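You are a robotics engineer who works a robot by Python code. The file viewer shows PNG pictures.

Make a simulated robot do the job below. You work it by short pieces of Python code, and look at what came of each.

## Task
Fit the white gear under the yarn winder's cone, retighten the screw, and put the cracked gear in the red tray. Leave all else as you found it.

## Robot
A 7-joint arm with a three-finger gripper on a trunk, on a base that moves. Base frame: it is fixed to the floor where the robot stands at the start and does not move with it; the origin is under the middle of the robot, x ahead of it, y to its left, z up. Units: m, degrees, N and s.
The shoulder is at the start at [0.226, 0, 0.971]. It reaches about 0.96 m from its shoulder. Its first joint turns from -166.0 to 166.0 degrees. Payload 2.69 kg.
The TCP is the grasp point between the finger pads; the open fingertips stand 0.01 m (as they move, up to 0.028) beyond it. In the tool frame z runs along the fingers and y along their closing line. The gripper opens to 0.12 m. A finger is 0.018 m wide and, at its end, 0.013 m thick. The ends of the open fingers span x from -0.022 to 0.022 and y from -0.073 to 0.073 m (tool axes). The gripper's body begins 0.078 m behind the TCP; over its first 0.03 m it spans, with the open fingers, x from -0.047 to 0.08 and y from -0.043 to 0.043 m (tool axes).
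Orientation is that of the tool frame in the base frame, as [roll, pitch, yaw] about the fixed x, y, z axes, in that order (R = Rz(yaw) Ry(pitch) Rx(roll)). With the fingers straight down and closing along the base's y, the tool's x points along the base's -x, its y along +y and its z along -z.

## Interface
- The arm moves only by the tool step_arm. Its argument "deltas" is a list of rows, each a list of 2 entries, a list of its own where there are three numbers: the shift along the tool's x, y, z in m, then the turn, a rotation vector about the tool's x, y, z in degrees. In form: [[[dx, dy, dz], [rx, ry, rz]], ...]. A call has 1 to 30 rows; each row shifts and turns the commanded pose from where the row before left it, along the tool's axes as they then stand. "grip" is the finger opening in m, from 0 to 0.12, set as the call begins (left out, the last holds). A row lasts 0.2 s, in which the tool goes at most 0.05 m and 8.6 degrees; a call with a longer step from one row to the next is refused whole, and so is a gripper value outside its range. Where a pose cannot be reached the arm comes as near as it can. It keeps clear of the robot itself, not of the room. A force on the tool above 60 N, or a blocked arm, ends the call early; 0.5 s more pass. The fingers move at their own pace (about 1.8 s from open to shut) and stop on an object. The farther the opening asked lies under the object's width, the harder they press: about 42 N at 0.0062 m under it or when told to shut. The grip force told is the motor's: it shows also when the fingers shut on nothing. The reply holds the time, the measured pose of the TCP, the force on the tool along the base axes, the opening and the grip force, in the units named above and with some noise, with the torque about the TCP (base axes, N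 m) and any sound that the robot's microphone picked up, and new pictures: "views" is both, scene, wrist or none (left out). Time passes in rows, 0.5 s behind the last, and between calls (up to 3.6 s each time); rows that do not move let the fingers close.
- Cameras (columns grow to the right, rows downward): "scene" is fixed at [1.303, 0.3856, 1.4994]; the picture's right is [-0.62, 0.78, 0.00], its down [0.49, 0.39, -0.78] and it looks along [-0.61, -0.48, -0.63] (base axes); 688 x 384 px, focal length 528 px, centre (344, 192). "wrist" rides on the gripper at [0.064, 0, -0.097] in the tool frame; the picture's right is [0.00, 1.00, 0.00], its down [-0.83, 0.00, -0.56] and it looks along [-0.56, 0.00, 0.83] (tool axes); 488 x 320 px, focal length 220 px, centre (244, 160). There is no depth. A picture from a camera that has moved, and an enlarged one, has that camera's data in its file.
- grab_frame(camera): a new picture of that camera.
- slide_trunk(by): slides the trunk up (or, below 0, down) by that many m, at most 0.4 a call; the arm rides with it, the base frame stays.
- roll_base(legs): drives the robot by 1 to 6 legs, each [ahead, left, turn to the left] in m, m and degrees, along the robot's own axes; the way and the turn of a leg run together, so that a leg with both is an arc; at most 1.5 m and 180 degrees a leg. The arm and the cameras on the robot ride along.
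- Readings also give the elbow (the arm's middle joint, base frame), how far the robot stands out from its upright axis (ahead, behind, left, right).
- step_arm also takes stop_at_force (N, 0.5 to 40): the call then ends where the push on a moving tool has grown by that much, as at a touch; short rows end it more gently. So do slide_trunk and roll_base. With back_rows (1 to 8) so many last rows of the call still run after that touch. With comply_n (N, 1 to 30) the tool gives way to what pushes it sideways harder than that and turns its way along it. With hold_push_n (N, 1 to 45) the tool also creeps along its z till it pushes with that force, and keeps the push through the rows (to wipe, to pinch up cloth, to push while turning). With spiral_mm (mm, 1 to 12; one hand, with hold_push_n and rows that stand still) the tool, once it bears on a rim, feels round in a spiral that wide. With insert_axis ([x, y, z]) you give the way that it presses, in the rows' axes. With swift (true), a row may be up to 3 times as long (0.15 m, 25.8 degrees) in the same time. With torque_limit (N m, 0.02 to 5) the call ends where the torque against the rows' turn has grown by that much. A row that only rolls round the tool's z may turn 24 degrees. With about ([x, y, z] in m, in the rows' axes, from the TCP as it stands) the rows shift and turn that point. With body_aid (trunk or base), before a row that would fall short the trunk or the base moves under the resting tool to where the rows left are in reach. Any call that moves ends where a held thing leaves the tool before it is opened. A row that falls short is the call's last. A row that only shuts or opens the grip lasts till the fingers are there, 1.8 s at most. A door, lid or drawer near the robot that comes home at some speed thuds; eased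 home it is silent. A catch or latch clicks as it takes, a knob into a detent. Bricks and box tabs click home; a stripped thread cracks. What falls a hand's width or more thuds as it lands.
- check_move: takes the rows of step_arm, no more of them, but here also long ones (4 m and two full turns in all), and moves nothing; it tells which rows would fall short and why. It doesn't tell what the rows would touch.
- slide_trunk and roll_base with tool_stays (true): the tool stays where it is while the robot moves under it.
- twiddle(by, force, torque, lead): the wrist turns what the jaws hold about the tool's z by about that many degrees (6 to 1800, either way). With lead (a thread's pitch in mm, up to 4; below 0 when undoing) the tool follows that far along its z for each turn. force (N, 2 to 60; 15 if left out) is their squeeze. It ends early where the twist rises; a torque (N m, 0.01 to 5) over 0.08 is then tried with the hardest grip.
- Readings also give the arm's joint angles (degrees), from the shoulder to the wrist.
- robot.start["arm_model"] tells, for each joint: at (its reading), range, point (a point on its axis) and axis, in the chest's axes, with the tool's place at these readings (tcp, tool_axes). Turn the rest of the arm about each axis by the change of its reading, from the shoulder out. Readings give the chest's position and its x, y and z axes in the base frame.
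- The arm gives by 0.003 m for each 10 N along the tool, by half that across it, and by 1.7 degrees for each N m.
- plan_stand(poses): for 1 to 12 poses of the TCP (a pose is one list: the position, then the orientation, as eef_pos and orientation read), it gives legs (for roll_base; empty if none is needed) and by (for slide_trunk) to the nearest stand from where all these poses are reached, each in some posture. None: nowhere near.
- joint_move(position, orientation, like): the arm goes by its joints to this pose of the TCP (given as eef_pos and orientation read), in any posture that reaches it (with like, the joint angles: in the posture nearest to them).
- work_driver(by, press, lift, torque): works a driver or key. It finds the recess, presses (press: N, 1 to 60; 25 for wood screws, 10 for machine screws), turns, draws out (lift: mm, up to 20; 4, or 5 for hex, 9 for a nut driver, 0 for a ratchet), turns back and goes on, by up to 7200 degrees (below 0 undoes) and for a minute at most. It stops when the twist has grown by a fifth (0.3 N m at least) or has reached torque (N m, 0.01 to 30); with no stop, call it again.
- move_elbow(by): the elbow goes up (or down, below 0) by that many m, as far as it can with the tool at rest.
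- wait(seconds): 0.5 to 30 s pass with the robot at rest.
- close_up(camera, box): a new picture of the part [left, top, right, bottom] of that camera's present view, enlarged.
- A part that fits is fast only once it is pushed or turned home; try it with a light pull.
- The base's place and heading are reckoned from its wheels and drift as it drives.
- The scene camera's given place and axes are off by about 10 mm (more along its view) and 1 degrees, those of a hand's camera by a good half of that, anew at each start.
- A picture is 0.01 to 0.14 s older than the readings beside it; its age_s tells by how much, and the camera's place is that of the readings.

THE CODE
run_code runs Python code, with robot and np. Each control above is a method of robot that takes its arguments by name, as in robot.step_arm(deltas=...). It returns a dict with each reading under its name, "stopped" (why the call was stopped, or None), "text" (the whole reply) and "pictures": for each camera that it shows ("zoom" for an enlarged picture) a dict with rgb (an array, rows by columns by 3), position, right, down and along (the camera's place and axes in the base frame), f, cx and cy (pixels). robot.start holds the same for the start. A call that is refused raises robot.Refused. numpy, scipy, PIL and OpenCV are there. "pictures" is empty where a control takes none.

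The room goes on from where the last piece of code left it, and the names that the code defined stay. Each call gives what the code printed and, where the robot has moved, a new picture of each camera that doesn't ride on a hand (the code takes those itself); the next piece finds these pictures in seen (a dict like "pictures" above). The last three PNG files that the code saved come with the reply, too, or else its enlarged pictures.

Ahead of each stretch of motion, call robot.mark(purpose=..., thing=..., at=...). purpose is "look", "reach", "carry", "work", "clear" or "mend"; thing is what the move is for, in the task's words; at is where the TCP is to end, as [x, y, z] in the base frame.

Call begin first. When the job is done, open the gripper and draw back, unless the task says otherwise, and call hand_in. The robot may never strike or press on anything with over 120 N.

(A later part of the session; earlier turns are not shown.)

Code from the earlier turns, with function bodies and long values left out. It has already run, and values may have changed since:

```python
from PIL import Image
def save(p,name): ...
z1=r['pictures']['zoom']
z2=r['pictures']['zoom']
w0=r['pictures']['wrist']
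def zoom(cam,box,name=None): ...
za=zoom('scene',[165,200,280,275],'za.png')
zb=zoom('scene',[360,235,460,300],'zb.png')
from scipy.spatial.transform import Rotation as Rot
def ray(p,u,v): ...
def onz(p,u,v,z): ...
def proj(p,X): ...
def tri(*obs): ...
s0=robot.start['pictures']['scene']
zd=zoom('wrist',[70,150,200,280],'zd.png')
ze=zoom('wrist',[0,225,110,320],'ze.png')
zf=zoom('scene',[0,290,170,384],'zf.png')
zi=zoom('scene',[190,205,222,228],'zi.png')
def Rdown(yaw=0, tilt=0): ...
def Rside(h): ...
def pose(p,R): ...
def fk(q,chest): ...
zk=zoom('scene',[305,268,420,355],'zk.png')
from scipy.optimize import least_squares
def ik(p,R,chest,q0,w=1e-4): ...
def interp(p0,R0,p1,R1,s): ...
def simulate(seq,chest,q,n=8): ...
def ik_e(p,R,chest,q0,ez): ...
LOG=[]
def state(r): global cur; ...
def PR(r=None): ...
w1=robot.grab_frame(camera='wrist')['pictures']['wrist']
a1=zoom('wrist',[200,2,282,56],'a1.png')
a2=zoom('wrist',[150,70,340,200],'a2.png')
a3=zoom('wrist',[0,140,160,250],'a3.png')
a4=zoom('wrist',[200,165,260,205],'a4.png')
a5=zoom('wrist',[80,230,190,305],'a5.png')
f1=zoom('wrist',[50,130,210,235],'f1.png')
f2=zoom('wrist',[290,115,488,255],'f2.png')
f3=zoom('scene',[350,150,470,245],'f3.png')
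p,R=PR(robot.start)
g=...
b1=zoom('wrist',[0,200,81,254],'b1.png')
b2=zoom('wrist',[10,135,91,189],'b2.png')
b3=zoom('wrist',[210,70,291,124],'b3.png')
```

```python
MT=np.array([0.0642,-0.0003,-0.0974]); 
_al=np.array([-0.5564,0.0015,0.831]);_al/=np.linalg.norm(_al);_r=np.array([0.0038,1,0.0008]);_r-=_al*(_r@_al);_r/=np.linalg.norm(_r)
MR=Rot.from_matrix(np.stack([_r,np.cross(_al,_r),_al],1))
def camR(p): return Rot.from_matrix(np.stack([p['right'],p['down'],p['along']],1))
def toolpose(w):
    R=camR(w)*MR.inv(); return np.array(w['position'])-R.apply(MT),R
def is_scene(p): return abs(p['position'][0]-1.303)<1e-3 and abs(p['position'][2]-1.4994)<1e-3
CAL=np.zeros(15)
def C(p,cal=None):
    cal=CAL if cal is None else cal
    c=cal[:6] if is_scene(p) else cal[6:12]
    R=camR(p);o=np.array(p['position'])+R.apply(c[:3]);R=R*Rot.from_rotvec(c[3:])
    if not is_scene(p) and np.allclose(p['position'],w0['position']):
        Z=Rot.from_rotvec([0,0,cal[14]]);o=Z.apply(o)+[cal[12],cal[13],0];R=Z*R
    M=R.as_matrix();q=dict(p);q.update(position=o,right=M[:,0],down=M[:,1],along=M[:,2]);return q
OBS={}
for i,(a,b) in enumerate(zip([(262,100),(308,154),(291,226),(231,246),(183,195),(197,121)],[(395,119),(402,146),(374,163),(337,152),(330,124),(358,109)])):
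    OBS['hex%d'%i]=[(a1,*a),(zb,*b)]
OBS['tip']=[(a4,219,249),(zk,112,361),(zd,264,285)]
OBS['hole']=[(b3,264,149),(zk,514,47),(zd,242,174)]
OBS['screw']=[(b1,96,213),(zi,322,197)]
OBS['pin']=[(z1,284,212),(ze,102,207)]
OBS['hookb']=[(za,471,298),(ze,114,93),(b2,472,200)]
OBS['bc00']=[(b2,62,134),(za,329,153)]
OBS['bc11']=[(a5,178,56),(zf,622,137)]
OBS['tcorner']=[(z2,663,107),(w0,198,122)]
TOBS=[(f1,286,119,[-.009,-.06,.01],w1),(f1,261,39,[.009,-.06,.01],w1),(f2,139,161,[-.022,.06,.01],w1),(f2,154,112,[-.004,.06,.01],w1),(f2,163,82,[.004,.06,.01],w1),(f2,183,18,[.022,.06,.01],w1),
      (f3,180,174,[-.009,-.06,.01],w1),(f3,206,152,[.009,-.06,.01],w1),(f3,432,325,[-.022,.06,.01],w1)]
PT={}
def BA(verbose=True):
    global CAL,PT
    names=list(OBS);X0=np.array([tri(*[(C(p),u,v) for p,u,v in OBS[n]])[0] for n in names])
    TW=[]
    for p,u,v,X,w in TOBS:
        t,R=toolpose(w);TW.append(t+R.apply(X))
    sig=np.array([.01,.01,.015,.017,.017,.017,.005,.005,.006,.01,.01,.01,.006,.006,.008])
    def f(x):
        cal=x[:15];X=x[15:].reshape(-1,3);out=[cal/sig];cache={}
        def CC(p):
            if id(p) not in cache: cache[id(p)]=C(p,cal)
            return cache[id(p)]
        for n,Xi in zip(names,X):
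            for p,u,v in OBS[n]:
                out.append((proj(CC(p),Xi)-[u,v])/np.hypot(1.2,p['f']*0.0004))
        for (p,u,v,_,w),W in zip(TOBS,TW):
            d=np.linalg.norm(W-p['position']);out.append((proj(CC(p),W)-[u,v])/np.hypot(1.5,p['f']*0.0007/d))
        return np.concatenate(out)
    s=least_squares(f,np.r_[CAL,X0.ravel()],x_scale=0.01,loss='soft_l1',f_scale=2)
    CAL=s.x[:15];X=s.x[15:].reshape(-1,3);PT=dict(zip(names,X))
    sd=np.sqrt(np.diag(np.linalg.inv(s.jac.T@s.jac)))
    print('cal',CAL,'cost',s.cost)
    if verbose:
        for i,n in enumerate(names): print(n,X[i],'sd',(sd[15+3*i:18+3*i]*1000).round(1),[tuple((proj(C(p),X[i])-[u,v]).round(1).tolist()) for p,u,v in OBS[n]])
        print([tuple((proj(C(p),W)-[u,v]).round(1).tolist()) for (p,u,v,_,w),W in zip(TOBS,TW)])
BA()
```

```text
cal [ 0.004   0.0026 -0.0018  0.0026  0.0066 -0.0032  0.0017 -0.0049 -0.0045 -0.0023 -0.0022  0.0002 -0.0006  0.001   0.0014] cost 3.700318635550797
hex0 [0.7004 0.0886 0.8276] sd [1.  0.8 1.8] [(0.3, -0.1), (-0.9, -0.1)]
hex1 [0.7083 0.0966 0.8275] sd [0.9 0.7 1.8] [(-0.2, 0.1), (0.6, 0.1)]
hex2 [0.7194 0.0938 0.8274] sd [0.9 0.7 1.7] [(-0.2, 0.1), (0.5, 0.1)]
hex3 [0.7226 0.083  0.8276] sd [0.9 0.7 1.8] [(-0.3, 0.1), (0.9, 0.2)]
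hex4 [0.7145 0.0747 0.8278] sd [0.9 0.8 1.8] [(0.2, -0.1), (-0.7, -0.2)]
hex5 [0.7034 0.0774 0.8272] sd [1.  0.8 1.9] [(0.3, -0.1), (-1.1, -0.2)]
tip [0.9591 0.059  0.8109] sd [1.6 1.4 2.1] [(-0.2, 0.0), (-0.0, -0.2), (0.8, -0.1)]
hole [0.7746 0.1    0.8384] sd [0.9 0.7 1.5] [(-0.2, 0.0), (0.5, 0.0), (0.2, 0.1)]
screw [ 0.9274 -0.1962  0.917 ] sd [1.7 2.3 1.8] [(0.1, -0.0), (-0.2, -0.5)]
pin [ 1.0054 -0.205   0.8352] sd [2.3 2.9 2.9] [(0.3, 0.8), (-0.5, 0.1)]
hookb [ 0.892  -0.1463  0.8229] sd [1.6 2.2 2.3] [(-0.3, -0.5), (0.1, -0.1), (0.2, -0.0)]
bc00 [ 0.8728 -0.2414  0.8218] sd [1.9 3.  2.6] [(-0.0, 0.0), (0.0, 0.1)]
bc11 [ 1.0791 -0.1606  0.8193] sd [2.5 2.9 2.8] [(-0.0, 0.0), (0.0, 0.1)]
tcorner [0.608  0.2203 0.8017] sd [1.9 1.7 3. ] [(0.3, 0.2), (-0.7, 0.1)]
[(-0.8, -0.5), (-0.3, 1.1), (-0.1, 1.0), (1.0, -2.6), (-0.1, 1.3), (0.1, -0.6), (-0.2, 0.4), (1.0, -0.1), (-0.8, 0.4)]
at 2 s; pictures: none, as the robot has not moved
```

```python
import cv2
def line3(*L):
    N=[];D=[]
    for p,a,b in L:
        o,d1=ray(C(p),*a);_,d2=ray(C(p),*b);n=np.cross(d1,d2);n/=np.linalg.norm(n);N.append(n);D.append(n@o)
    d=np.linalg.svd(np.array(N))[2][-1];return d
d=line3((a4,(274,0),(219,249)),(zk,(332,197),(112,361)));d*=np.sign(d[0]);print(d,np.degrees(np.arctan2(d[1],d[0])),np.degrees(np.arcsin(d[2])))
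tip=PT['tip']
def ortho(p,c,half,z,res=0.0002,name=None,grid=0.01):
    # top view: up = +x, left = +y
    hx,hy=(half,half) if np.isscalar(half) else half
    xs=c[0]+hx-np.arange(int(2*hx/res))*res;ys=c[1]+hy-np.arange(int(2*hy/res))*res
    X,Y=np.meshgrid(xs,ys,indexing='ij');uv=proj(C(p),np.stack([X,Y,np.full_like(X,z)],-1)).astype(np.float32)
    im=cv2.remap(np.asarray(p['rgb']).astype(np.uint8),uv[...,0]-0.5,uv[...,1]-0.5,cv2.INTER_CUBIC)
    if name: Image.fromarray(im).save(name)
    return im
def overlay(p,curves,name,scale=2,gamma=1.0):
    im=np.asarray(p['rgb']).astype(np.float32)/255
    im=cv2.resize((im**gamma*255).astype(np.uint8),None,fx=scale,fy=scale,interpolation=cv2.INTER_CUBIC)
    for c in curves:
        for u,v in proj(C(p),np.atleast_2d(c))*scale: cv2.circle(im,(int(u),int(v)),1,(0,255,0),-1)
    if name: Image.fromarray(im).save(name)
    return im
def circ(c,r,n=(0,0,1),k=48):
    n=np.array(n,float);a=np.cross(n,[0,1,0.01]);a/=np.linalg.norm(a);b=np.cross(n,a);t=np.linspace(0,2*np.pi,k,endpoint=False)
    return np.array(c)+r*(np.outer(np.cos(t),a)+np.outer(np.sin(t),b))
cv=[np.array([tip-d*s for s in np.arange(0,0.2101,0.01)])]+[circ(tip-d*s,r,d) for s,r in [(0.105,0.013),(0.12,0.0115),(0.15,0.0165),(0.17,0.0165),(0.19,0.0165)]]
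overlay(a2,cv,'o1.png');overlay(zk,cv,'o2.png')
```

```text
[ 0.9786 -0.1959 -0.0632] -11.319831108797622 -3.6252871890087293
at 2 s; pictures: o1.png, o2.png
```

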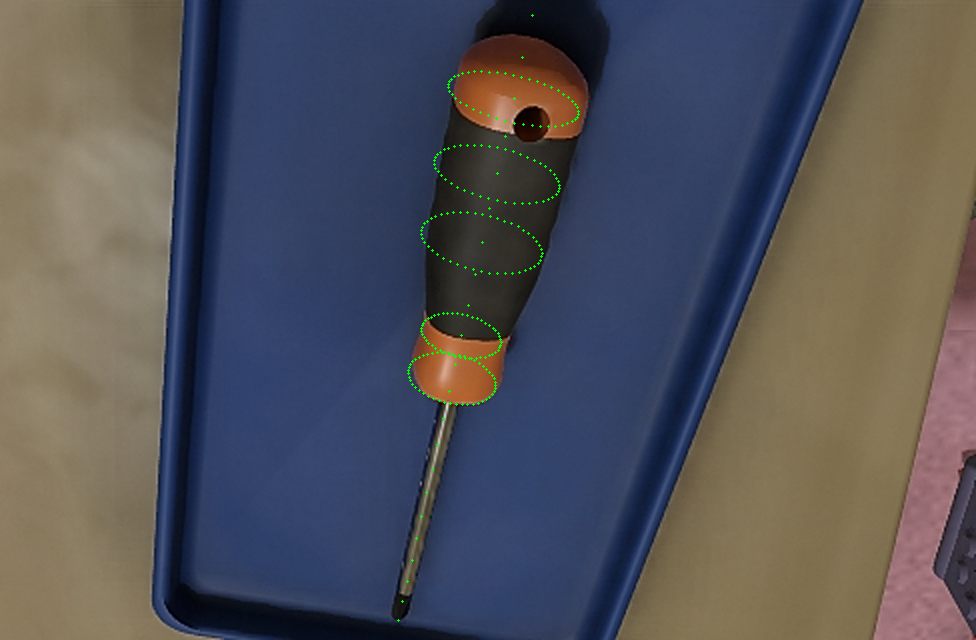

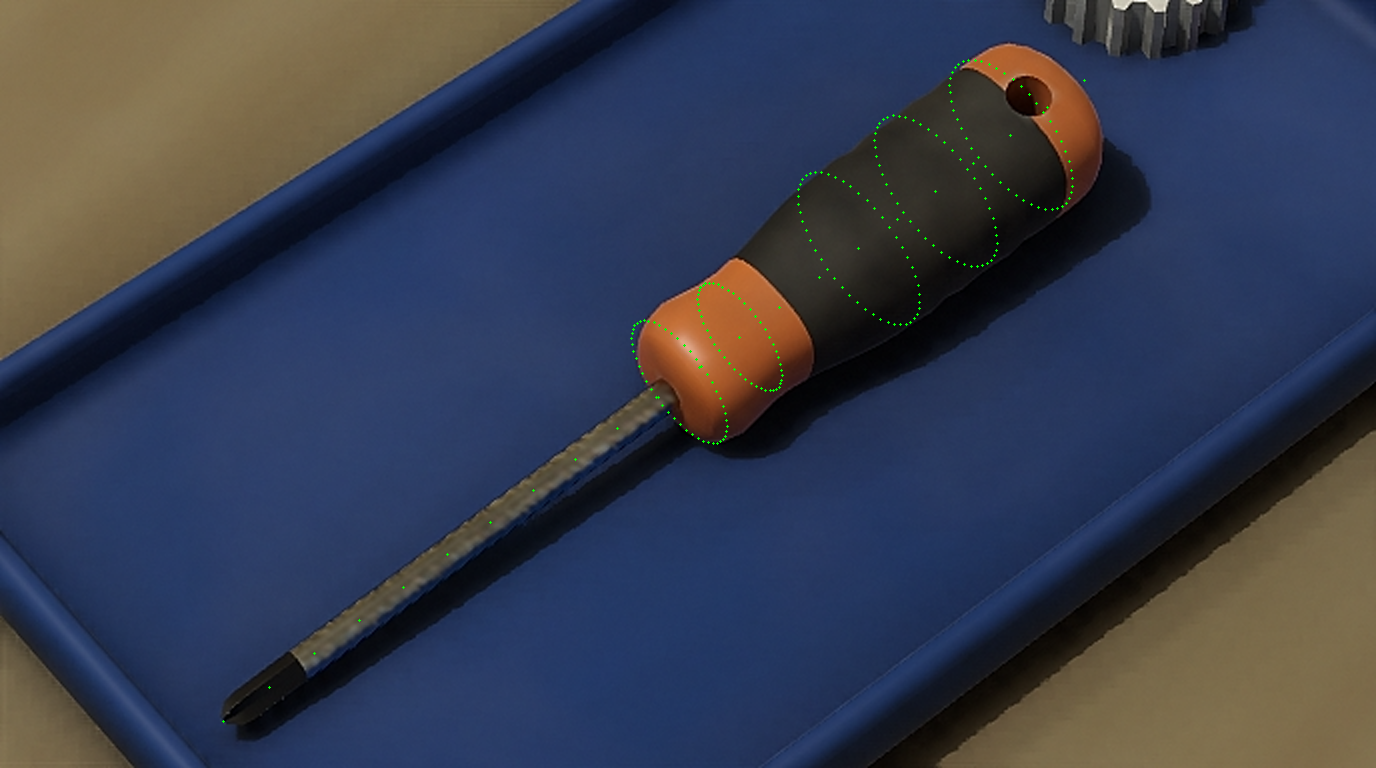

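```python
def wpic(name=None):
    w=robot.grab_frame(camera='wrist')['pictures']['wrist']
    if name: save(w,name)
    return w
def now(): return toolpose(wpic())
def rows_from(poses,start):
    p,R=start;rows=[]
    for p1,R1 in poses:
        rows.append([R.inv().apply(np.array(p1)-p).tolist(),np.degrees((R.inv()*R1).as_rotvec()).tolist()]);p,R=np.array(p1),R1
    return rows
def sample(dense,step=0.04,ang=7.5,ease=True):
    c=[0]
    for (a,A),(b,B) in zip(dense[:-1],dense[1:]):
        c.append(c[-1]+max(np.linalg.norm(b-a)/step,np.degrees((A.inv()*B).magnitude())/ang,1e-9))
    c=np.array(c);L=c[-1];n=max(1,int(np.ceil(L+(1.0 if ease and L>0.6 else 0))))
    w=np.ones(n)
    if ease and n>2: w[0]=w[-1]=0.5
    out=[]
    for s in np.cumsum(w)/w.sum()*L:
        i=min(max(np.searchsorted(c,s)-1,0),len(c)-2);out.append(interp(*dense[i],*dense[i+1],min(1,(s-c[i])/(c[i+1]-c[i]))))
    return out
def path(start,wps,step=0.04,ang=7.5,smooth=2,ease=True):
    D=[start]+[(np.array(p,float),R) for p,R in wps]
    for _ in range(smooth if len(D)>2 else 0):
        E=[D[0]]
        for i,(a,b) in enumerate(zip(D[:-1],D[1:])):
            if i>0: E.append(interp(*a,*b,.25))
            if i<len(D)-2: E.append(interp(*a,*b,.75))
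        D=E+[D[-1]]
    return sample(D,step,ang,ease)
def brief(r):
    print({k:r[k] for k in r if k in('t','eef_pos','orientation','wrist_force','ft_torque','gripper_width','grasp_force','joint angles','elbow','stopped')})
    skip=('t:','eef_pos','orientation','wrist_force:','ft_torque:','gripper_width','grasp_force','joint angles','elbow','trunk travel','robot x','stands out','chest ')
    ex=[l for l in r['text'].split('\n') if not l.startswith(skip)]
    if ex: print('  >>',' | '.join(ex))
def go(wps,step=0.04,ang=7.5,check=False,start=None,still=0,smooth=2,**kw):
    st=start or now();rows=rows_from(path(st,wps,step,ang,smooth),st)+[[[0,0,0],[0,0,0]]]*still
    if check:
        print(len(rows),robot.check_move(deltas=rows)['text']);return
    r=state(robot.step_arm(deltas=rows,**kw));brief(r);return r
Rg=Rdown(-11.7,4);hc=np.array([0.7918,0.0938,0.8215]);pg=hc-Rg.apply([0,0,0.0145]);print(pg)
robot.mark(purpose='reach',thing='screwdriver',at=pg.tolist())
r=go([(pg-Rg.apply([0,0,0.07]),Rg),(pg-Rg.apply([0,0,0.02]),Rg)],step=0.03,grip=0.06)
w2=wpic('w2.png');p,R=toolpose(w2);print(p,R.as_euler('xyz',degrees=True),pg-Rg.apply([0,0,0.02]),Rg.as_euler('xyz',degrees=True))
c1=zoom('scene',[330,250,450,325],'c1.png')
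```

```text
[0.7908 0.094  0.836 ]
{'stopped': None, 't': 4.1, 'eef_pos': [0.7893, 0.0926, 0.8563], 'orientation': [-179.9, 4.1, 168.3], 'wrist_force': [0.0, 0.7, 0.1], 'ft_torque': [0.0, 0.01, -0.01], 'gripper_width': 0.0598, 'grasp_force': 0.0, 'joint angles': [-99.0, 97.9, 77.0, 112.6, -102.2, -94.6, -3.9], 'elbow': [0.4228, 0.16, 1.0268]}
  >> joints allow a turn about the tool's z of: [170.0, -140.0]
[0.7912 0.0915 0.8562] [-179.8794    4.1486  168.4421] [0.7894 0.0943 0.8559] [180.    4.  168.3]
at 4 s; pictures: scene, w2.png, c1.png
```

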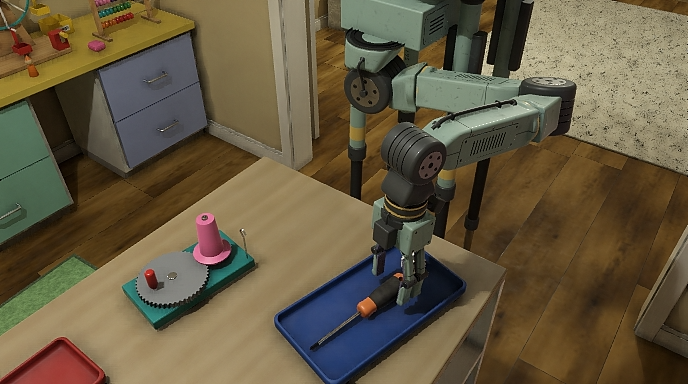

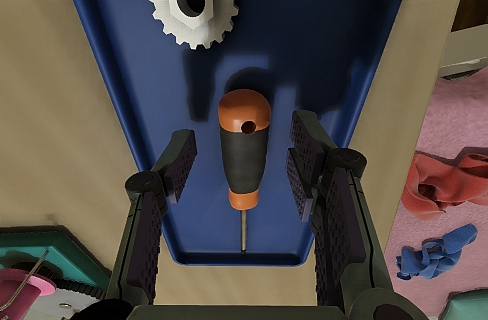

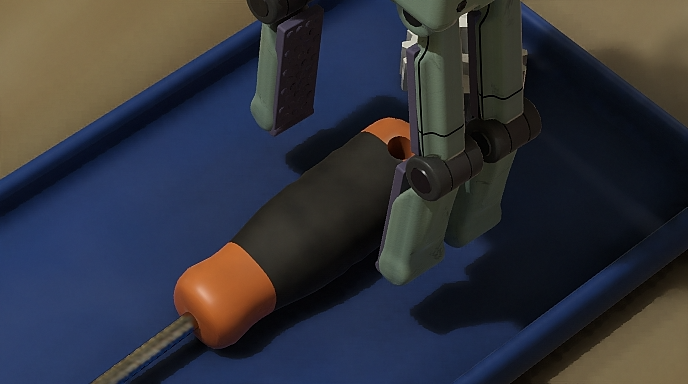

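```python
c2=zoom('wrist',[160,80,330,270],'c2.png')
c3=zoom('wrist',[205,215,286,269],'c3.png')
c4=zoom('wrist',[0,225,130,320],'c4.png')
c5=zoom('wrist',[145,0,245,65])
for i in range(3):
    r=state(robot.wait(seconds=0.5));w=wpic();p,R=PR();print(p,r['orientation'],w['position'],R.inv().apply(w['position']-p),r['joint angles'],r['chest position'],fk(r['joint angles'],np.array(r['chest position']))[0])
```

```text
[0.7897 0.0925 0.8568] [180.0, 4.0, 168.4] [0.7219 0.1069 0.9488] [ 0.0627  0.0005 -0.0966] [-98.9, 98.0, 77.0, 112.6, -102.2, -94.7, -4.0] [0.344, -0.1979, 0.9721] [0.7902 0.0933 0.8576]
[0.7915 0.0922 0.8552] [180.0, 4.0, 168.4] [0.7218 0.1069 0.9489] [ 0.0645  0.0004 -0.0984] [-98.9, 98.0, 77.0, 112.6, -102.2, -94.7, -4.0] [0.344, -0.1979, 0.9721] [0.7902 0.0933 0.8576]
[0.7915 0.0922 0.8552] [180.0, 4.0, 168.4] [0.7218 0.1069 0.9489] [ 0.0645  0.0004 -0.0984] [-98.9, 98.0, 77.0, 112.6, -102.2, -94.7, -4.0] [0.344, -0.1979, 0.9721] [0.7902 0.0933 0.8576]
at 6 s; pictures: scene, c2.png, c3.png, c4.png
```

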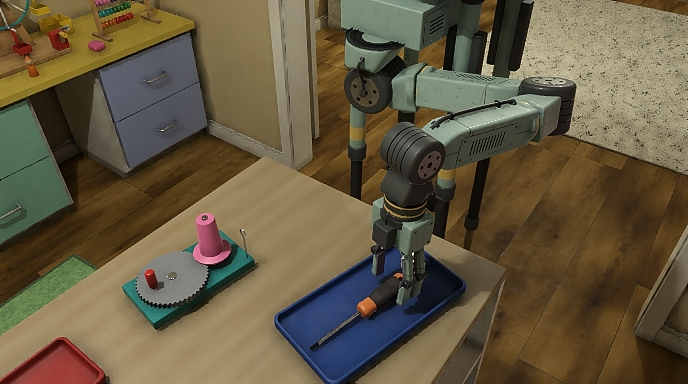

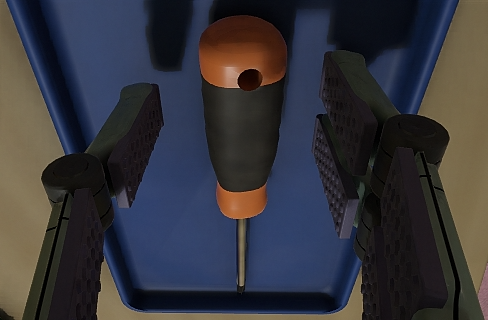

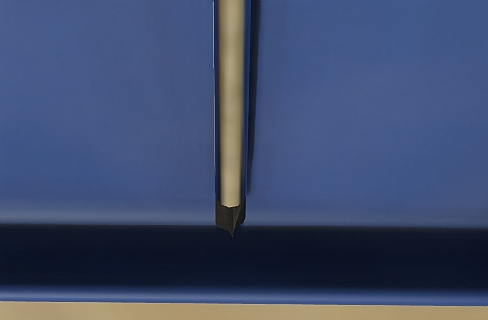

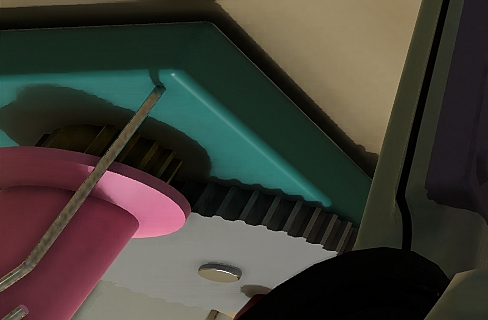

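```python
print(w2['position'],w['position'])
for rr,ww in ((LOG[1],w2),(LOG[2],w),(LOG[3],w)):
    p,R=PR(rr);print(R.inv().apply(ww['along']),R.inv().apply(ww['right']))
MT=np.array([0.064,0,-0.0973])
_al=np.array([-0.5563,0,0.831]);_al/=np.linalg.norm(_al);_r=np.array([0,1.,0]);MR=Rot.from_matrix(np.stack([_r,np.cross(_al,_r),_al],1))
p,R=now();print(p,R.as_euler('xyz',degrees=True))
OBS['tip'].append((c3,232,238));OBS['hole'].append((c2,250,79));OBS['pin'].append((c4,220,275));OBS['hookb'].append((c4,159,89))
BA()
```

```text
[0.7215 0.1056 0.9487] [0.7218 0.1069 0.9489]
[-0.5571  0.0027  0.8305] [0.0063 0.9999 0.0009]
[-0.557   0.0012  0.8305] [0.0029 1.     0.0006]
[-0.557   0.0012  0.8305] [0.0029 1.     0.0006]
[0.7911 0.0928 0.8564] [-179.9563    4.0512  168.5668]
cal [ 0.0078 -0.004  -0.0017 -0.0041  0.002   0.0071  0.0023 -0.007  -0.0049 -0.0172 -0.0067 -0.0016 -0.006  -0.0011  0.0092] cost 23.81481721626595
hex0 [0.7023 0.0879 0.8271] sd [0.6 0.6 1.4] [(0.3, -0.1), (-0.9, -0.1)]
hex1 [0.7103 0.0958 0.8271] sd [0.6 0.6 1.4] [(-0.2, 0.1), (0.6, 0.1)]
hex2 [0.7213 0.093  0.8272] sd [0.6 0.6 1.3] [(-0.2, 0.1), (0.6, 0.1)]
hex3 [0.7245 0.0822 0.8275] sd [0.6 0.6 1.3] [(-0.3, 0.1), (1.0, 0.2)]
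hex4 [0.7164 0.074  0.8276] sd [0.6 0.6 1.3] [(0.2, -0.1), (-0.7, -0.2)]
hex5 [0.7054 0.0767 0.8268] sd [0.6 0.6 1.4] [(0.3, -0.1), (-1.1, -0.2)]
tip [0.9611 0.0577 0.8149] sd [1.1 1.  0.8] [(-1.8, 2.3), (-0.0, -1.7), (-2.1, -0.2), (2.7, -2.1)]
hole [0.7765 0.0991 0.8387] sd [0.6 0.5 1. ] [(-1.3, 0.3), (0.2, 0.1), (-0.6, 1.4), (2.3, -1.5)]
screw [ 0.9275 -0.1965  0.921 ] sd [1.3 1.5 1.1] [(0.2, -0.1), (-0.4, -1.1)]
pin [ 1.0074 -0.2046  0.8409] sd [1.6 1.9 1.2] [(0.1, 1.9), (1.0, -2.2), (-1.2, 1.4)]
hookb [ 0.8937 -0.1468  0.8265] sd [1.1 1.3 0.9] [(-0.5, -0.2), (1.6, -1.7), (0.6, 0.6), (-1.4, 0.2)]
bc00 [ 0.8741 -0.2417  0.8256] sd [1.5 1.8 1.3] [(-0.0, 0.0), (0.0, 0.1)]
bc11 [ 1.0805 -0.1614  0.8256] sd [1.6 2.1 1.4] [(0.0, -0.0), (-0.0, -0.0)]
tcorner [0.6069 0.2189 0.7955] sd [1.9 1.5 2.9] [(0.7, 0.5), (-1.6, 0.2)]
[(0.3, 0.0), (0.0, 2.8), (-0.2, 0.3), (0.9, -2.8), (-0.1, 1.4), (0.2, -0.2), (-0.4, 1.6), (0.7, 0.6), (0.7, 0.1)]
at 6 s; pictures: none, as the robot has not moved
```

```python
_al=np.array([-0.5567,0.0015,0.8307]);_al/=np.linalg.norm(_al);_r=np.array([0.0038,1,0.0008]);_r-=_al*(_r@_al);_r/=np.linalg.norm(_r)
MR=Rot.from_matrix(np.stack([_r,np.cross(_al,_r),_al],1))
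for q in (w2,c2,c3,c4,w): print(q['position'],q['along'],q['right'])
d2=zoom('wrist',[205,85,286,139],'c2.png')
d3=zoom('wrist',[205,215,286,269],'c3.png')
d4=zoom('wrist',[0,225,130,320],'c4.png')
print(d3['position'],d3['along'],d3['right'])
```

```text
[0.7215 0.1056 0.9487] [ 0.6025 -0.1235 -0.7885] [ 0.1968  0.9804 -0.0031]
[0.7215 0.1056 0.9487] [ 0.6025 -0.1235 -0.7885] [ 0.1968  0.9804 -0.0031]
[0.7215 0.1056 0.9487] [ 0.6025 -0.1235 -0.7885] [ 0.1968  0.9804 -0.0031]
[0.7215 0.1056 0.9487] [ 0.6025 -0.1235 -0.7885] [ 0.1968  0.9804 -0.0031]
[0.7218 0.1069 0.9489] [ 0.6013 -0.1222 -0.7896] [ 0.1983  0.9801 -0.0008]
[0.7218 0.1069 0.9489] [ 0.6013 -0.1222 -0.7896] [ 0.1983  0.9801 -0.0008]
at 6 s; pictures: c2.png, c3.png, c4.png
```

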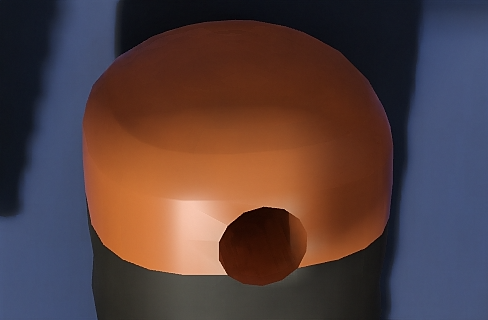

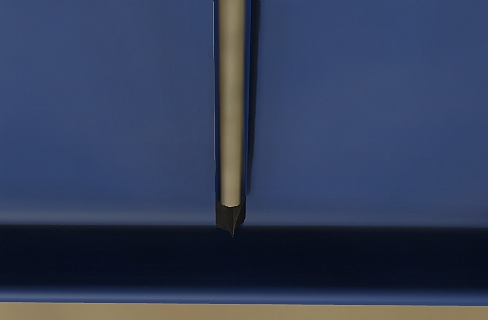

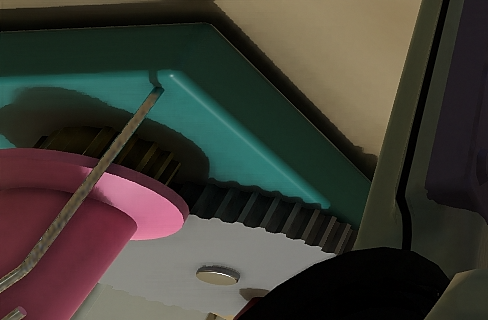

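```python
OBS['tip'][-1]=(d3,232,238);OBS['hole'][-1]=(d2,263,246);OBS['pin'][-1]=(d4,218,279);OBS['hookb'][-1]=(d4,157,91)
VIEW={}
def vkey(p): return tuple(np.round(p['position'],4))
def C(p,cal=None,view=None):
    cal=CAL if cal is None else cal;view=VIEW if view is None else view
    c=cal[:6] if is_scene(p) else cal[6:12]+view.get(vkey(p),0)
    R=camR(p);o=np.array(p['position'])+R.apply(c[:3]);R=R*Rot.from_rotvec(c[3:])
    if vkey(p)==vkey(w0):
        Z=Rot.from_rotvec([0,0,cal[14]]);o=Z.apply(o)+[cal[12],cal[13],0];R=Z*R
    M=R.as_matrix();q=dict(p);q.update(position=o,right=M[:,0],down=M[:,1],along=M[:,2]);return q
HOBS={};HP={}   # points held in the hand: name -> [(pic,u,v,wristpic)]
def BA(verbose=True):
    global CAL,PT,VIEW
    names=list(OBS);X0=np.array([tri(*[(C(p),u,v) for p,u,v in OBS[n]])[0] for n in names])
    hn=list(HOBS);H0=np.array([HP[n] for n in hn]).reshape(-1,3);TP={id(w):toolpose(w) for n in hn for _,_,_,w in HOBS[n]}
    keys=sorted({vkey(p) for n in names for p,_,_ in OBS[n] if not is_scene(p)})
    TW=[]
    for p,u,v,X,w in TOBS:
        t,R=toolpose(w);TW.append(t+R.apply(X))
    sig=np.array([.01,.01,.015,.017,.017,.017,.005,.005,.006,.01,.01,.01,.006,.006,.008]);sv=np.array([.0006]*3+[.0012]*3)
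    n1=15+3*len(names);n2=n1+3*len(hn)
    def f(x):
        cal=x[:15];X=x[15:n1].reshape(-1,3);H=x[n1:n2].reshape(-1,3);V=x[n2:].reshape(-1,6);view=dict(zip(keys,V));out=[cal/sig,(V/sv).ravel()];cache={}
        def CC(p,vw=True):
            if (id(p),vw) not in cache: cache[id(p),vw]=C(p,cal,view if vw else {})
            return cache[id(p),vw]
        for n,Xi in zip(names,X):
            for p,u,v in OBS[n]: out.append((proj(CC(p),Xi)-[u,v])/np.hypot(1.2,p['f']*0.0004))
        for (p,u,v,_,w),W in zip(TOBS,TW):
            d=np.linalg.norm(W-p['position']);out.append((proj(CC(p,False),W)-[u,v])/np.hypot(1.5,p['f']*0.0007/d))
        for n,Hi in zip(hn,H):
            for p,u,v,w in HOBS[n]:
                t,R=TP[id(w)];out.append((proj(CC(p,False),t+R.apply(Hi))-[u,v])/np.hypot(1.2,p['f']*0.0005))
        return np.concatenate(out)
    s=least_squares(f,np.r_[CAL,X0.ravel(),H0.ravel(),np.zeros(6*len(keys))],x_scale=0.01,loss='soft_l1',f_scale=2,max_nfev=25)
    CAL=s.x[:15];X=s.x[15:n1].reshape(-1,3);PT=dict(zip(names,X));VIEW=dict(zip(keys,s.x[n2:].reshape(-1,6)));HP.update(zip(hn,s.x[n1:n2].reshape(-1,3)))
    sd=np.sqrt(np.diag(np.linalg.inv(s.jac.T@s.jac)))
    print('cal',CAL,'cost',s.cost)
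    if verbose:
        for i,n in enumerate(names): print(n,X[i],'sd',(sd[15+3*i:18+3*i]*1000).round(1),[tuple((proj(C(p),X[i])-[u,v]).round(1).tolist()) for p,u,v in OBS[n]])
        for i,n in enumerate(hn): print('hand',n,HP[n],'sd',(sd[n1+3*i:n1+3+3*i]*1000).round(1),[tuple((proj(C(p,view={}),TP[id(w)][0]+TP[id(w)][1].apply(HP[n]))-[u,v]).round(1).tolist()) for p,u,v,w in HOBS[n]])
        print([tuple((proj(C(p,view={}),W)-[u,v]).round(1).tolist()) for (p,u,v,_,w),W in zip(TOBS,TW)])
import time;t0=time.time();BA();print(time.time()-t0)
print('handle centre line', onz(C(d2),238,150,0.8225),onz(C(b3),251,118,0.8225), now()[0])
# fingertip reach at this opening, from the wrist view
def on_tool_plane(p,u,v,axis,val):
    t,R=toolpose(p);o,dd=ray(C(p,view={}),u,v);o=R.inv().apply(o-t);dd=R.inv().apply(dd);return o+dd*(val-o[axis])/dd[axis]
print(on_tool_plane(c2,163,125,0,-.009),on_tool_plane(c2,157,85,0,.009),on_tool_plane(c2,326,52,0,.022),on_tool_plane(c2,312,150,0,-.022))
```

```text
cal [ 0.0066 -0.0039 -0.0026 -0.0047  0.003   0.0014  0.0016 -0.0061 -0.0049 -0.0105 -0.0031  0.0007 -0.001  -0.      0.0042] cost 9.242872580109971
hex0 [0.7021 0.0884 0.8273] sd [0.8 0.7 1.6] [(0.2, -0.1), (-0.9, -0.1)]
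hex1 [0.71   0.0964 0.8273] sd [0.8 0.7 1.6] [(-0.2, 0.1), (0.6, 0.1)]
hex2 [0.7211 0.0936 0.8273] sd [0.8 0.7 1.5] [(-0.2, 0.1), (0.5, 0.1)]
hex3 [0.7243 0.0828 0.8275] sd [0.8 0.7 1.5] [(-0.3, 0.1), (0.9, 0.2)]
hex4 [0.7162 0.0745 0.8277] sd [0.8 0.7 1.6] [(0.2, -0.1), (-0.7, -0.2)]
hex5 [0.7051 0.0772 0.8269] sd [0.8 0.7 1.7] [(0.3, -0.1), (-1.0, -0.2)]
tip [0.9609 0.0585 0.8133] sd [1.5 1.1 1.4] [(-0.5, 1.2), (-0.3, -1.3), (-0.3, 0.3), (0.8, -1.2)]
hole [0.7762 0.0998 0.8387] sd [0.8 0.6 1.2] [(-0.3, -0.2), (0.4, 0.2), (0.1, 0.2), (0.1, 0.1)]
screw [ 0.9282 -0.1968  0.9187] sd [1.6 1.9 1.5] [(0.1, -0.0), (-0.2, -0.6)]
pin [ 1.0076 -0.2048  0.8377] sd [2.  2.4 2. ] [(0.3, 1.7), (0.2, 0.1), (-0.7, 0.2)]
hookb [ 0.8938 -0.1468  0.8241] sd [1.4 1.8 1.6] [(-0.6, -0.0), (0.2, -0.9), (0.6, -0.1), (-0.6, 0.6)]
bc00 [ 0.8744 -0.242   0.8229] sd [1.7 2.4 1.9] [(-0.0, 0.0), (0.0, 0.0)]
bc11 [ 1.0809 -0.1612  0.8223] sd [2.2 2.4 2.1] [(0.0, -0.0), (-0.0, -0.0)]
tcorner [0.6091 0.22   0.7996] sd [1.9 1.6 2.9] [(0.4, 0.3), (-0.9, 0.1)]
[(-0.4, -0.5), (-0.2, 1.7), (-0.5, 0.6), (0.7, -2.7), (-0.3, 1.4), (0.0, -0.2), (0.4, 0.5), (1.6, -0.3), (-0.4, 0.5)]
3.301198720932007
handle centre line [0.7736 0.0978 0.8225] [0.7751 0.0977 0.8225] [0.791  0.0927 0.8563]
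[-0.009  -0.0304  0.0266] [ 0.009  -0.0304  0.0262] [0.022  0.0307 0.0263] [-0.022   0.0307  0.0277]
at 6 s; pictures: none, as the robot has not moved
```

```python
pg=np.array([0.792,0.0939,0.8362])
r=go([(pg,Rg)],step=0.006,stop_at_force=6)
if not r['stopped']:
    r=state(robot.step_arm(deltas=[[[0,0,0],[0,0,0]]]*3,grip=0.0));brief(r)
w3=wpic('w3.png');PICK=toolpose(w3);print(PICK[0],PICK[1].as_euler('xyz',degrees=True))
c1=zoom('scene',[305,255,450,355],'c1.png')
```

```text
{'stopped': None, 't': 7.1, 'eef_pos': [0.7922, 0.0948, 0.836], 'orientation': [180.0, 4.0, 168.4], 'wrist_force': [-0.4, 0.1, -0.1], 'ft_torque': [0.02, 0.02, -0.02], 'gripper_width': 0.0598, 'grasp_force': 0.1, 'joint angles': [-99.0, 96.3, 79.0, 113.1, -99.9, -93.6, -3.9], 'elbow': [0.4237, 0.1607, 1.0176]}
  >> joints allow a turn about the tool's z of: [170.0, -170.0]
{'stopped': None, 't': 8.4, 'eef_pos': [0.7918, 0.0944, 0.8366], 'orientation': [180.0, 4.1, 168.4], 'wrist_force': [-0.6, 0.8, 0.5], 'ft_torque': [0.0, -0.04, 0.0], 'gripper_width': 0.033, 'grasp_force': 42.0, 'joint angles': [-99.0, 96.2, 78.9, 113.1, -100.0, -93.7, -3.9], 'elbow': [0.4237, 0.1607, 1.0176]}
  >> mean force: [-0.16, -0.05, 0.22] | joints allow a turn about the tool's z of: [170.0, -170.0]
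[0.7911 0.0942 0.8374] [-179.9258    4.0724  168.4322]
at 8 s; pictures: scene, w3.png, c1.png
```

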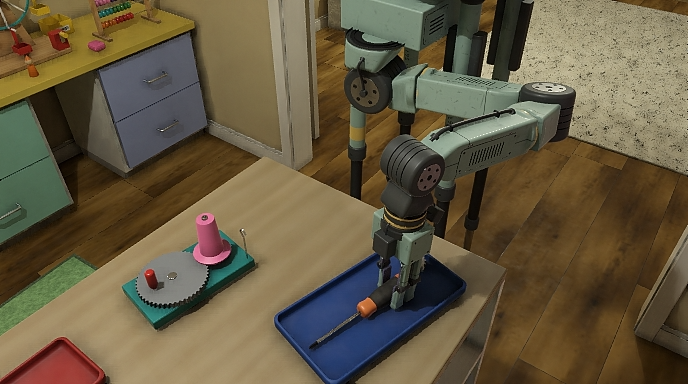

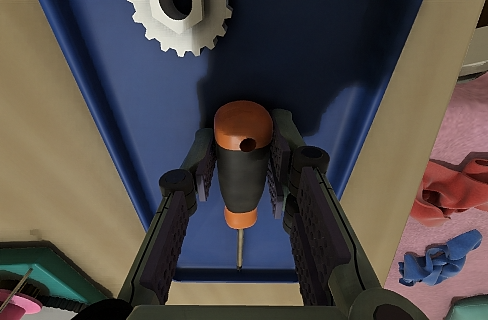

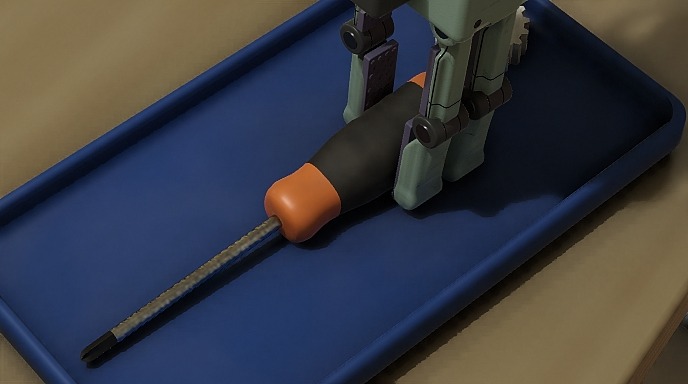

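```python
def crop(p,u,v,h,k=4,gamma=1.0):
    im=np.asarray(p['rgb']).astype(np.float32)/255;im=np.pad(im,((h,h),(h,h),(0,0)))[int(v):int(v)+2*h,int(u):int(u)+2*h]
    return cv2.resize((im**gamma*255).astype(np.uint8),None,fx=k,fy=k,interpolation=cv2.INTER_CUBIC)
def zat(cam,X,k=6,name=None,n=1):
    b=s0 if cam=='scene' else wpic();u,v=proj(C(b),X);H,W=b['rgb'].shape[:2];a=W/k/2;c=H/k/2
    u=np.clip(u,a,W-a);v=np.clip(v,c,H-c);box=[float(u-a),float(v-c),float(u+a),float(v+c)]
    p=zoom(cam,box)
    if n>1: p['rgb']=np.mean([p['rgb']]+[zoom(cam,box)['rgb'] for _ in range(n-1)],0)
    if name: save(p,name)
    return p
e1=zat('scene',PT['tip'],n=3);e2=zat('wrist',PT['tip'],n=3);e3=zat('scene',PT['screw'],n=3)
print(e1['f'],e2['f'],proj(C(e1),PT['tip']),proj(C(e2),PT['tip']))
Image.fromarray(np.hstack([crop(e1,354,182,50,6,0.5),crop(e2,224,150,50,6,0.5)])).save('o1.png')
Image.fromarray(np.hstack([ortho(e3,PT['screw'],0.009,PT['screw'][2],res=0.00004),ortho(b1,PT['screw'],0.009,PT['screw'][2],res=0.00004),ortho(zi,PT['screw'],0.009,PT['screw'][2],res=0.00004)])).save('o2.png')
```

```text
3164.2 1323.8 [344.1327 192.0106] [243.9225 159.9074]
at 8 s; pictures: o1.png, o2.png
```

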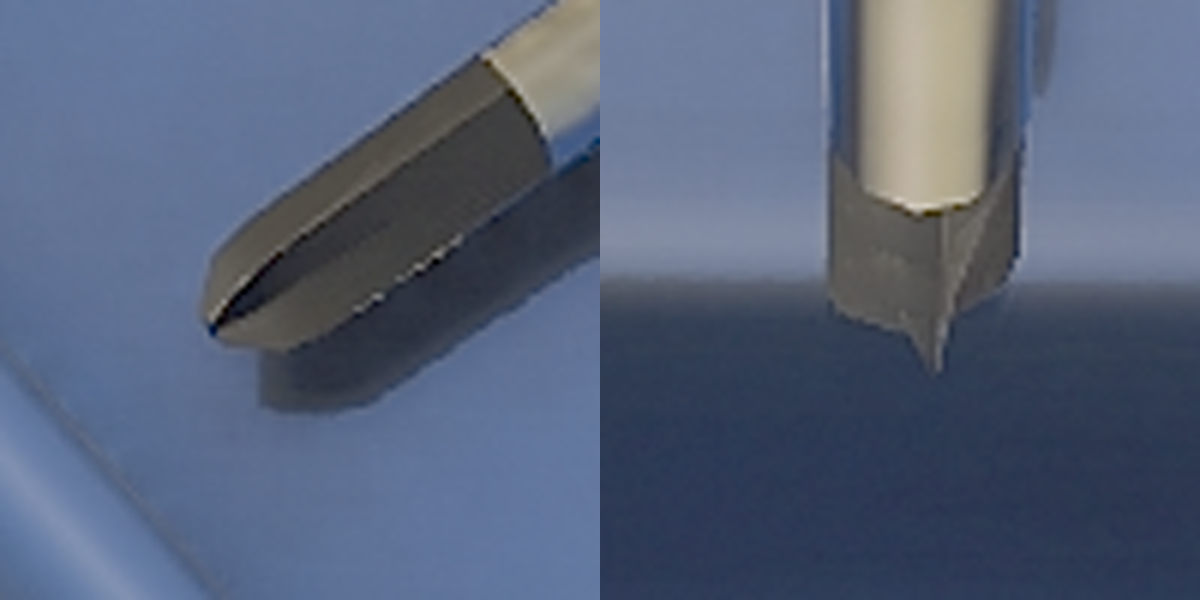

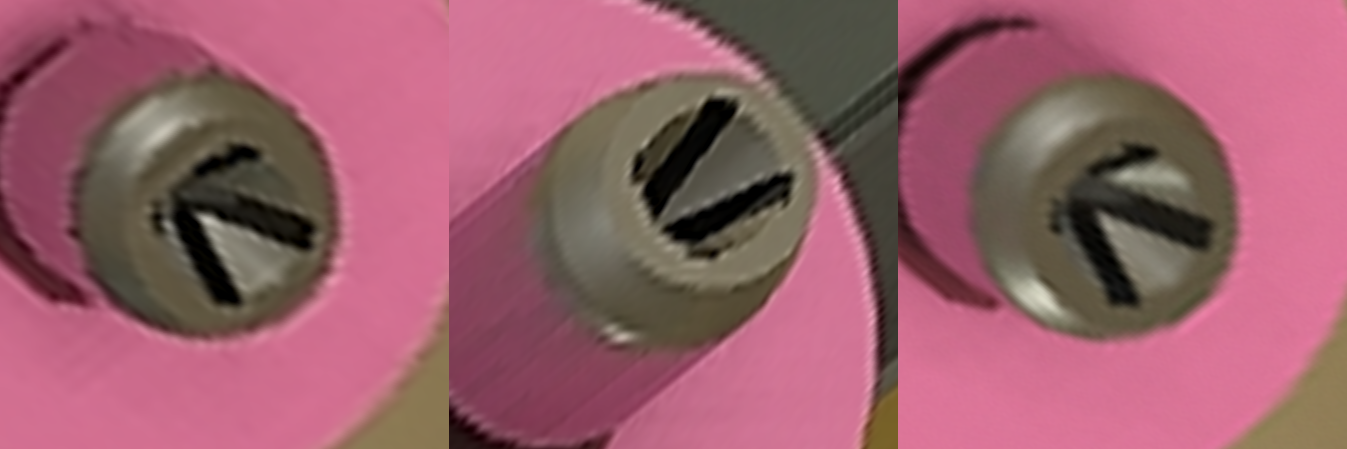

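```python
robot.mark(purpose='carry',thing='screwdriver',at=[0.928,-0.18,1.12])
r=state(robot.slide_trunk(by=0.06));brief(r);print(r['trunk travel left (down, up)'])
w4=wpic('w4.png');p,R=toolpose(w4)
tipT=PICK[1].inv().apply(PT['tip']-PICK[0]);print(tipT)
g1=zat('scene',p+R.apply(tipT),n=2);g2=zat('wrist',p+R.apply(tipT),n=2)
Image.fromarray(np.hstack([crop(g1,344,192,50,6,0.6),crop(g2,224,150,50,6,0.6)])).save('o1.png')
g3=zoom('scene',[290,210,440,330],'g3.png')
```

```text
{'stopped': None, 't': 9.7, 'eef_pos': [0.7913, 0.0946, 0.8965], 'orientation': [-180.0, 4.0, 168.4], 'wrist_force': [0.2, 1.0, -0.8], 'ft_torque': [0.0, 0.03, 0.01], 'gripper_width': 0.033, 'grasp_force': 42.0, 'joint angles': [-99.0, 96.9, 79.3, 113.1, -100.4, -93.2, -3.9], 'elbow': [0.4225, 0.158, 1.0823]}
[-0.608, 0.005]
[-0.1714 -0.0008  0.0364]
at 10 s; pictures: scene, w4.png, o1.png, g3.png
```

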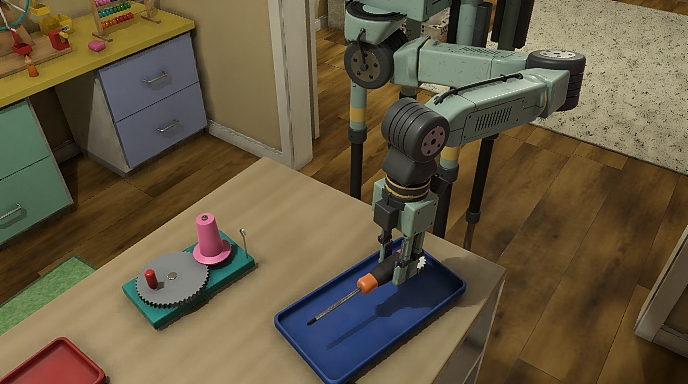

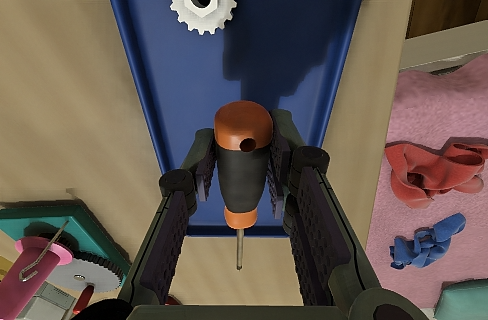

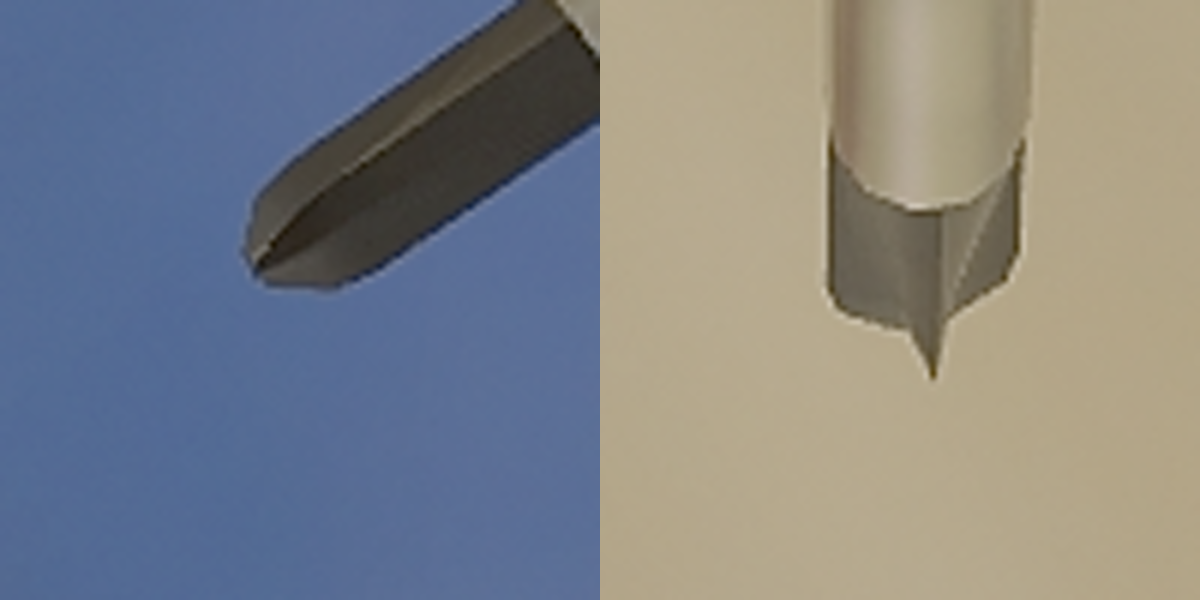

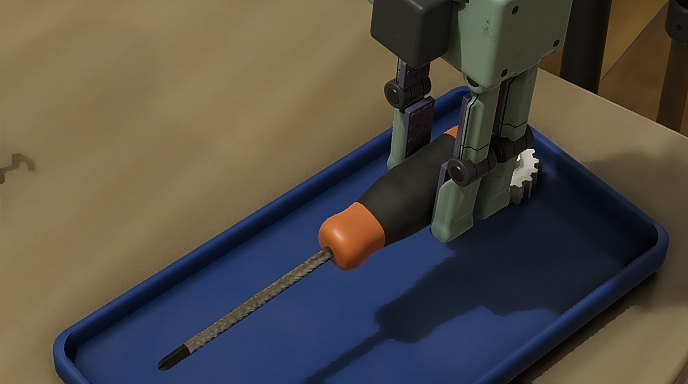

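```python
OBS['tip']=[(a4,219,248),(zk,112,361),(zd,264,284),(d3,231,232)]
HOBS['tip1']=[(g1,336.5,187.3,w4),(g2,228,156.3,w4),(e1,304+212/6,132+330/6,w3)];HP['tip1']=tipT
BA()
p,R=toolpose(w4)
u,v=proj(w4,ray(g2,228,150)[0]+ray(g2,228,150)[1])
d=line3((w4,(243.6,135),(u,v)),(g3,(328,254),(159,367.5)));d*=np.sign(d[0]);axT=R.inv().apply(d);tipT=HP['tip1'];print(axT,tipT-axT*0.171)
def Rwork(h):
    a=np.cross(axT,[-1,0,0]);s=np.linalg.norm(a)
    return Rside(h)*Rot.from_rotvec(a/s*np.arcsin(s))
def attip(X,R): return (np.array(X)-R.apply(tipT),R)
S=PT['screw']
R1=Rwork(-85);tip0=p+R.apply(tipT)
Rm=interp(p,R,p,R1,0.5)[1]
wps=[attip([0.96,-0.06,0.94],Rm),attip(S+[0,0.0,0.025],R1)]
print(wps[0][0],wps[1][0])
go(wps,check=True)
st=now();ps=path(st,wps)
more=[attip(S,Rwork(h)) for h in (-106,-90,-75,-60,-50,-40,-30,-20,-10)]
print(robot.check_move(deltas=rows_from(ps+more,st))['text'])
q=np.array(cur['joint angles']);ch=np.array(cur['chest position'])
simulate([('a',*wps[0]),('b',*wps[1])]+[('m',*m) for m in more],ch,q,n=4)
```

```text
cal [ 0.0066 -0.0041 -0.0027 -0.0047  0.003   0.0033  0.0017 -0.0063 -0.0049 -0.0116 -0.0039  0.0008 -0.0014  0.0002  0.0044] cost 8.289523309365784
hex0 [0.7021 0.0882 0.827 ] sd [0.7 0.7 1.5] [(0.3, -0.1), (-0.9, -0.1)]
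hex1 [0.7101 0.0962 0.827 ] sd [0.7 0.7 1.5] [(-0.2, 0.1), (0.6, 0.1)]
hex2 [0.7212 0.0933 0.827 ] sd [0.7 0.6 1.4] [(-0.2, 0.1), (0.5, 0.1)]
hex3 [0.7243 0.0825 0.8273] sd [0.7 0.6 1.4] [(-0.3, 0.1), (0.9, 0.2)]
hex4 [0.7163 0.0743 0.8274] sd [0.7 0.7 1.5] [(0.2, -0.1), (-0.7, -0.2)]
hex5 [0.7052 0.077  0.8267] sd [0.7 0.7 1.5] [(0.3, -0.1), (-1.1, -0.2)]
tip [0.961  0.058  0.8127] sd [1.4 1.  1.4] [(-0.7, 0.1), (-0.2, -0.4), (-0.2, 0.3), (0.8, -0.3)]
hole [0.7764 0.0996 0.8386] sd [0.7 0.5 1.1] [(-0.0, 0.3), (0.4, 0.0), (0.2, 0.1), (-0.1, -0.1)]
screw [ 0.9279 -0.1971  0.9191] sd [1.5 1.8 1.2] [(0.1, -0.0), (-0.1, -0.4)]
pin [ 1.0075 -0.2052  0.8385] sd [1.9 2.3 1.8] [(0.3, 1.5), (0.1, 0.2), (-0.6, 0.1)]
hookb [ 0.8937 -0.1471  0.8246] sd [1.4 1.7 1.4] [(-0.3, -0.4), (0.3, -0.9), (0.4, 0.3), (-0.4, 0.2)]
bc00 [ 0.8742 -0.2423  0.8232] sd [1.6 2.3 1.6] [(-0.0, 0.0), (0.1, 0.1)]
bc11 [ 1.0809 -0.1618  0.8228] sd [2.  2.3 1.9] [(-0.1, 0.0), (0.1, 0.1)]
tcorner [0.6092 0.2199 0.799 ] sd [1.9 1.5 2.8] [(0.4, 0.3), (-0.9, 0.1)]
hand tip1 [-0.1716 -0.0039  0.037 ] sd [1.3 0.8 1. ] [(0.7, -0.3), (0.3, -0.1), (-1.4, -0.2)]
[(-0.2, -0.4), (-0.0, 1.9), (-0.6, 0.5), (0.6, -2.7), (-0.4, 1.4), (-0.1, -0.2), (0.4, 0.6), (1.6, -0.3), (-0.2, 0.1)]
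[-0.9931 -0.0272  0.1143] [-0.0018  0.0008  0.0174]
[ 0.8433 -0.0905  1.0676] [ 0.9273 -0.18    1.1189]
19 every row is in reach
would fall short: row 26, 27, 28 (row 26: the arm would meet the robot's body; short by 0.002 m and 4.0 degrees; the last pose is in reach with the trunk moved by -0.05 m; with body_aid the robot looks for a place from which the rows are in reach)
a [ -75.  107.   77.   87. -153. -105.  -62.] err 0.000 elbow [0.57 0.12 1.14]
b [ -68.   76.   59.   95. -148.  -74. -127.] err 0.000 elbow [0.6  0.12 0.96]
m [ -51.   72.   48.   76. -146. -101. -124.] err 0.000 elbow [0.68 0.06 0.94]
m [ -58.   65.   44.   91. -135.  -87. -133.] err 0.000 elbow [0.64 0.07 0.9 ]
m [ -66.   61.   46.  105. -126.  -74. -143.] err 0.000 elbow [0.6  0.09 0.88]
m [ -77.   62.   54.  118. -117.  -57. -153.] err 0.000 elbow [0.55 0.12 0.88]
m [ -89.   77.   68.  126. -119.  -35. -158.] err 0.000 elbow [0.48 0.16 0.97]
m [ -98.  102.   79.  134. -135.   -7. -153.] err 0.000 elbow [0.43 0.15 1.11]
m [-102.  119.   81.  141. -150.   12. -148.] err 0.000 elbow [0.41 0.11 1.21]
m [-102.  124.   82.  145. -164.   26. -139.] err 0.109 elbow [0.42 0.1  1.24]
m [ -98.  124.   85.  147. -164.   35. -138.] err 0.368 elbow [0.44 0.1  1.24]
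at 10 s; pictures: scene
```

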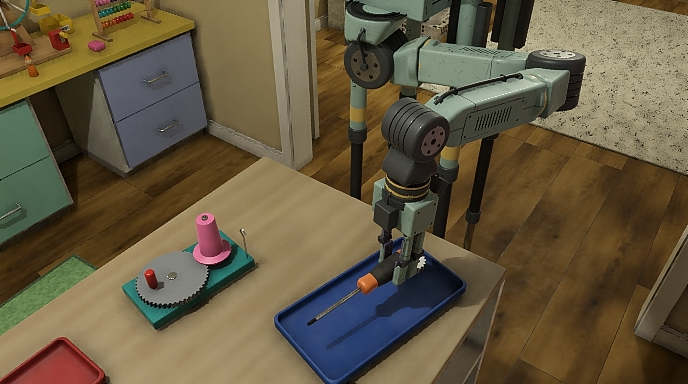

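```python
robot.mark(purpose='carry',thing='screwdriver',at=wps[1][0].tolist())
r=go(wps,still=3)
w5=wpic('w5.png');p,R=toolpose(w5);tw=p+R.apply(tipT);print(tw,R.apply(axT))
h1=zat('scene',S+[0,0,0.02],name='h1.png');h2=zat('wrist',S+[0,0,0.012],name='h2.png');print(proj(C(h1),tw),proj(C(h2),tw),proj(C(h2),S))
```

```text
{'stopped': None, 't': 14.2, 'eef_pos': [0.9281, -0.1815, 1.1189], 'orientation': [167.7, -83.4, -72.9], 'wrist_force': [0.1, -0.3, -1.2], 'ft_torque': [-0.02, 0.02, -0.05], 'gripper_width': 0.033, 'grasp_force': 42.2, 'joint angles': [-69.7, 78.4, 61.1, 94.7, -151.2, -72.6, -124.9], 'elbow': [0.597, 0.1249, 0.9745]}
  >> mean force: [0.11, 0.04, -0.66] | joints allow a turn about the tool's z of: [320.0, -50.0]
[ 0.9289 -0.1983  0.9448] [ 0.0018 -0.0011 -1.    ]
[335.0639 175.9697] [240.8642 123.1746] [243.2527 184.6877]
at 14 s; pictures: scene, w5.png, h1.png, h2.png
```

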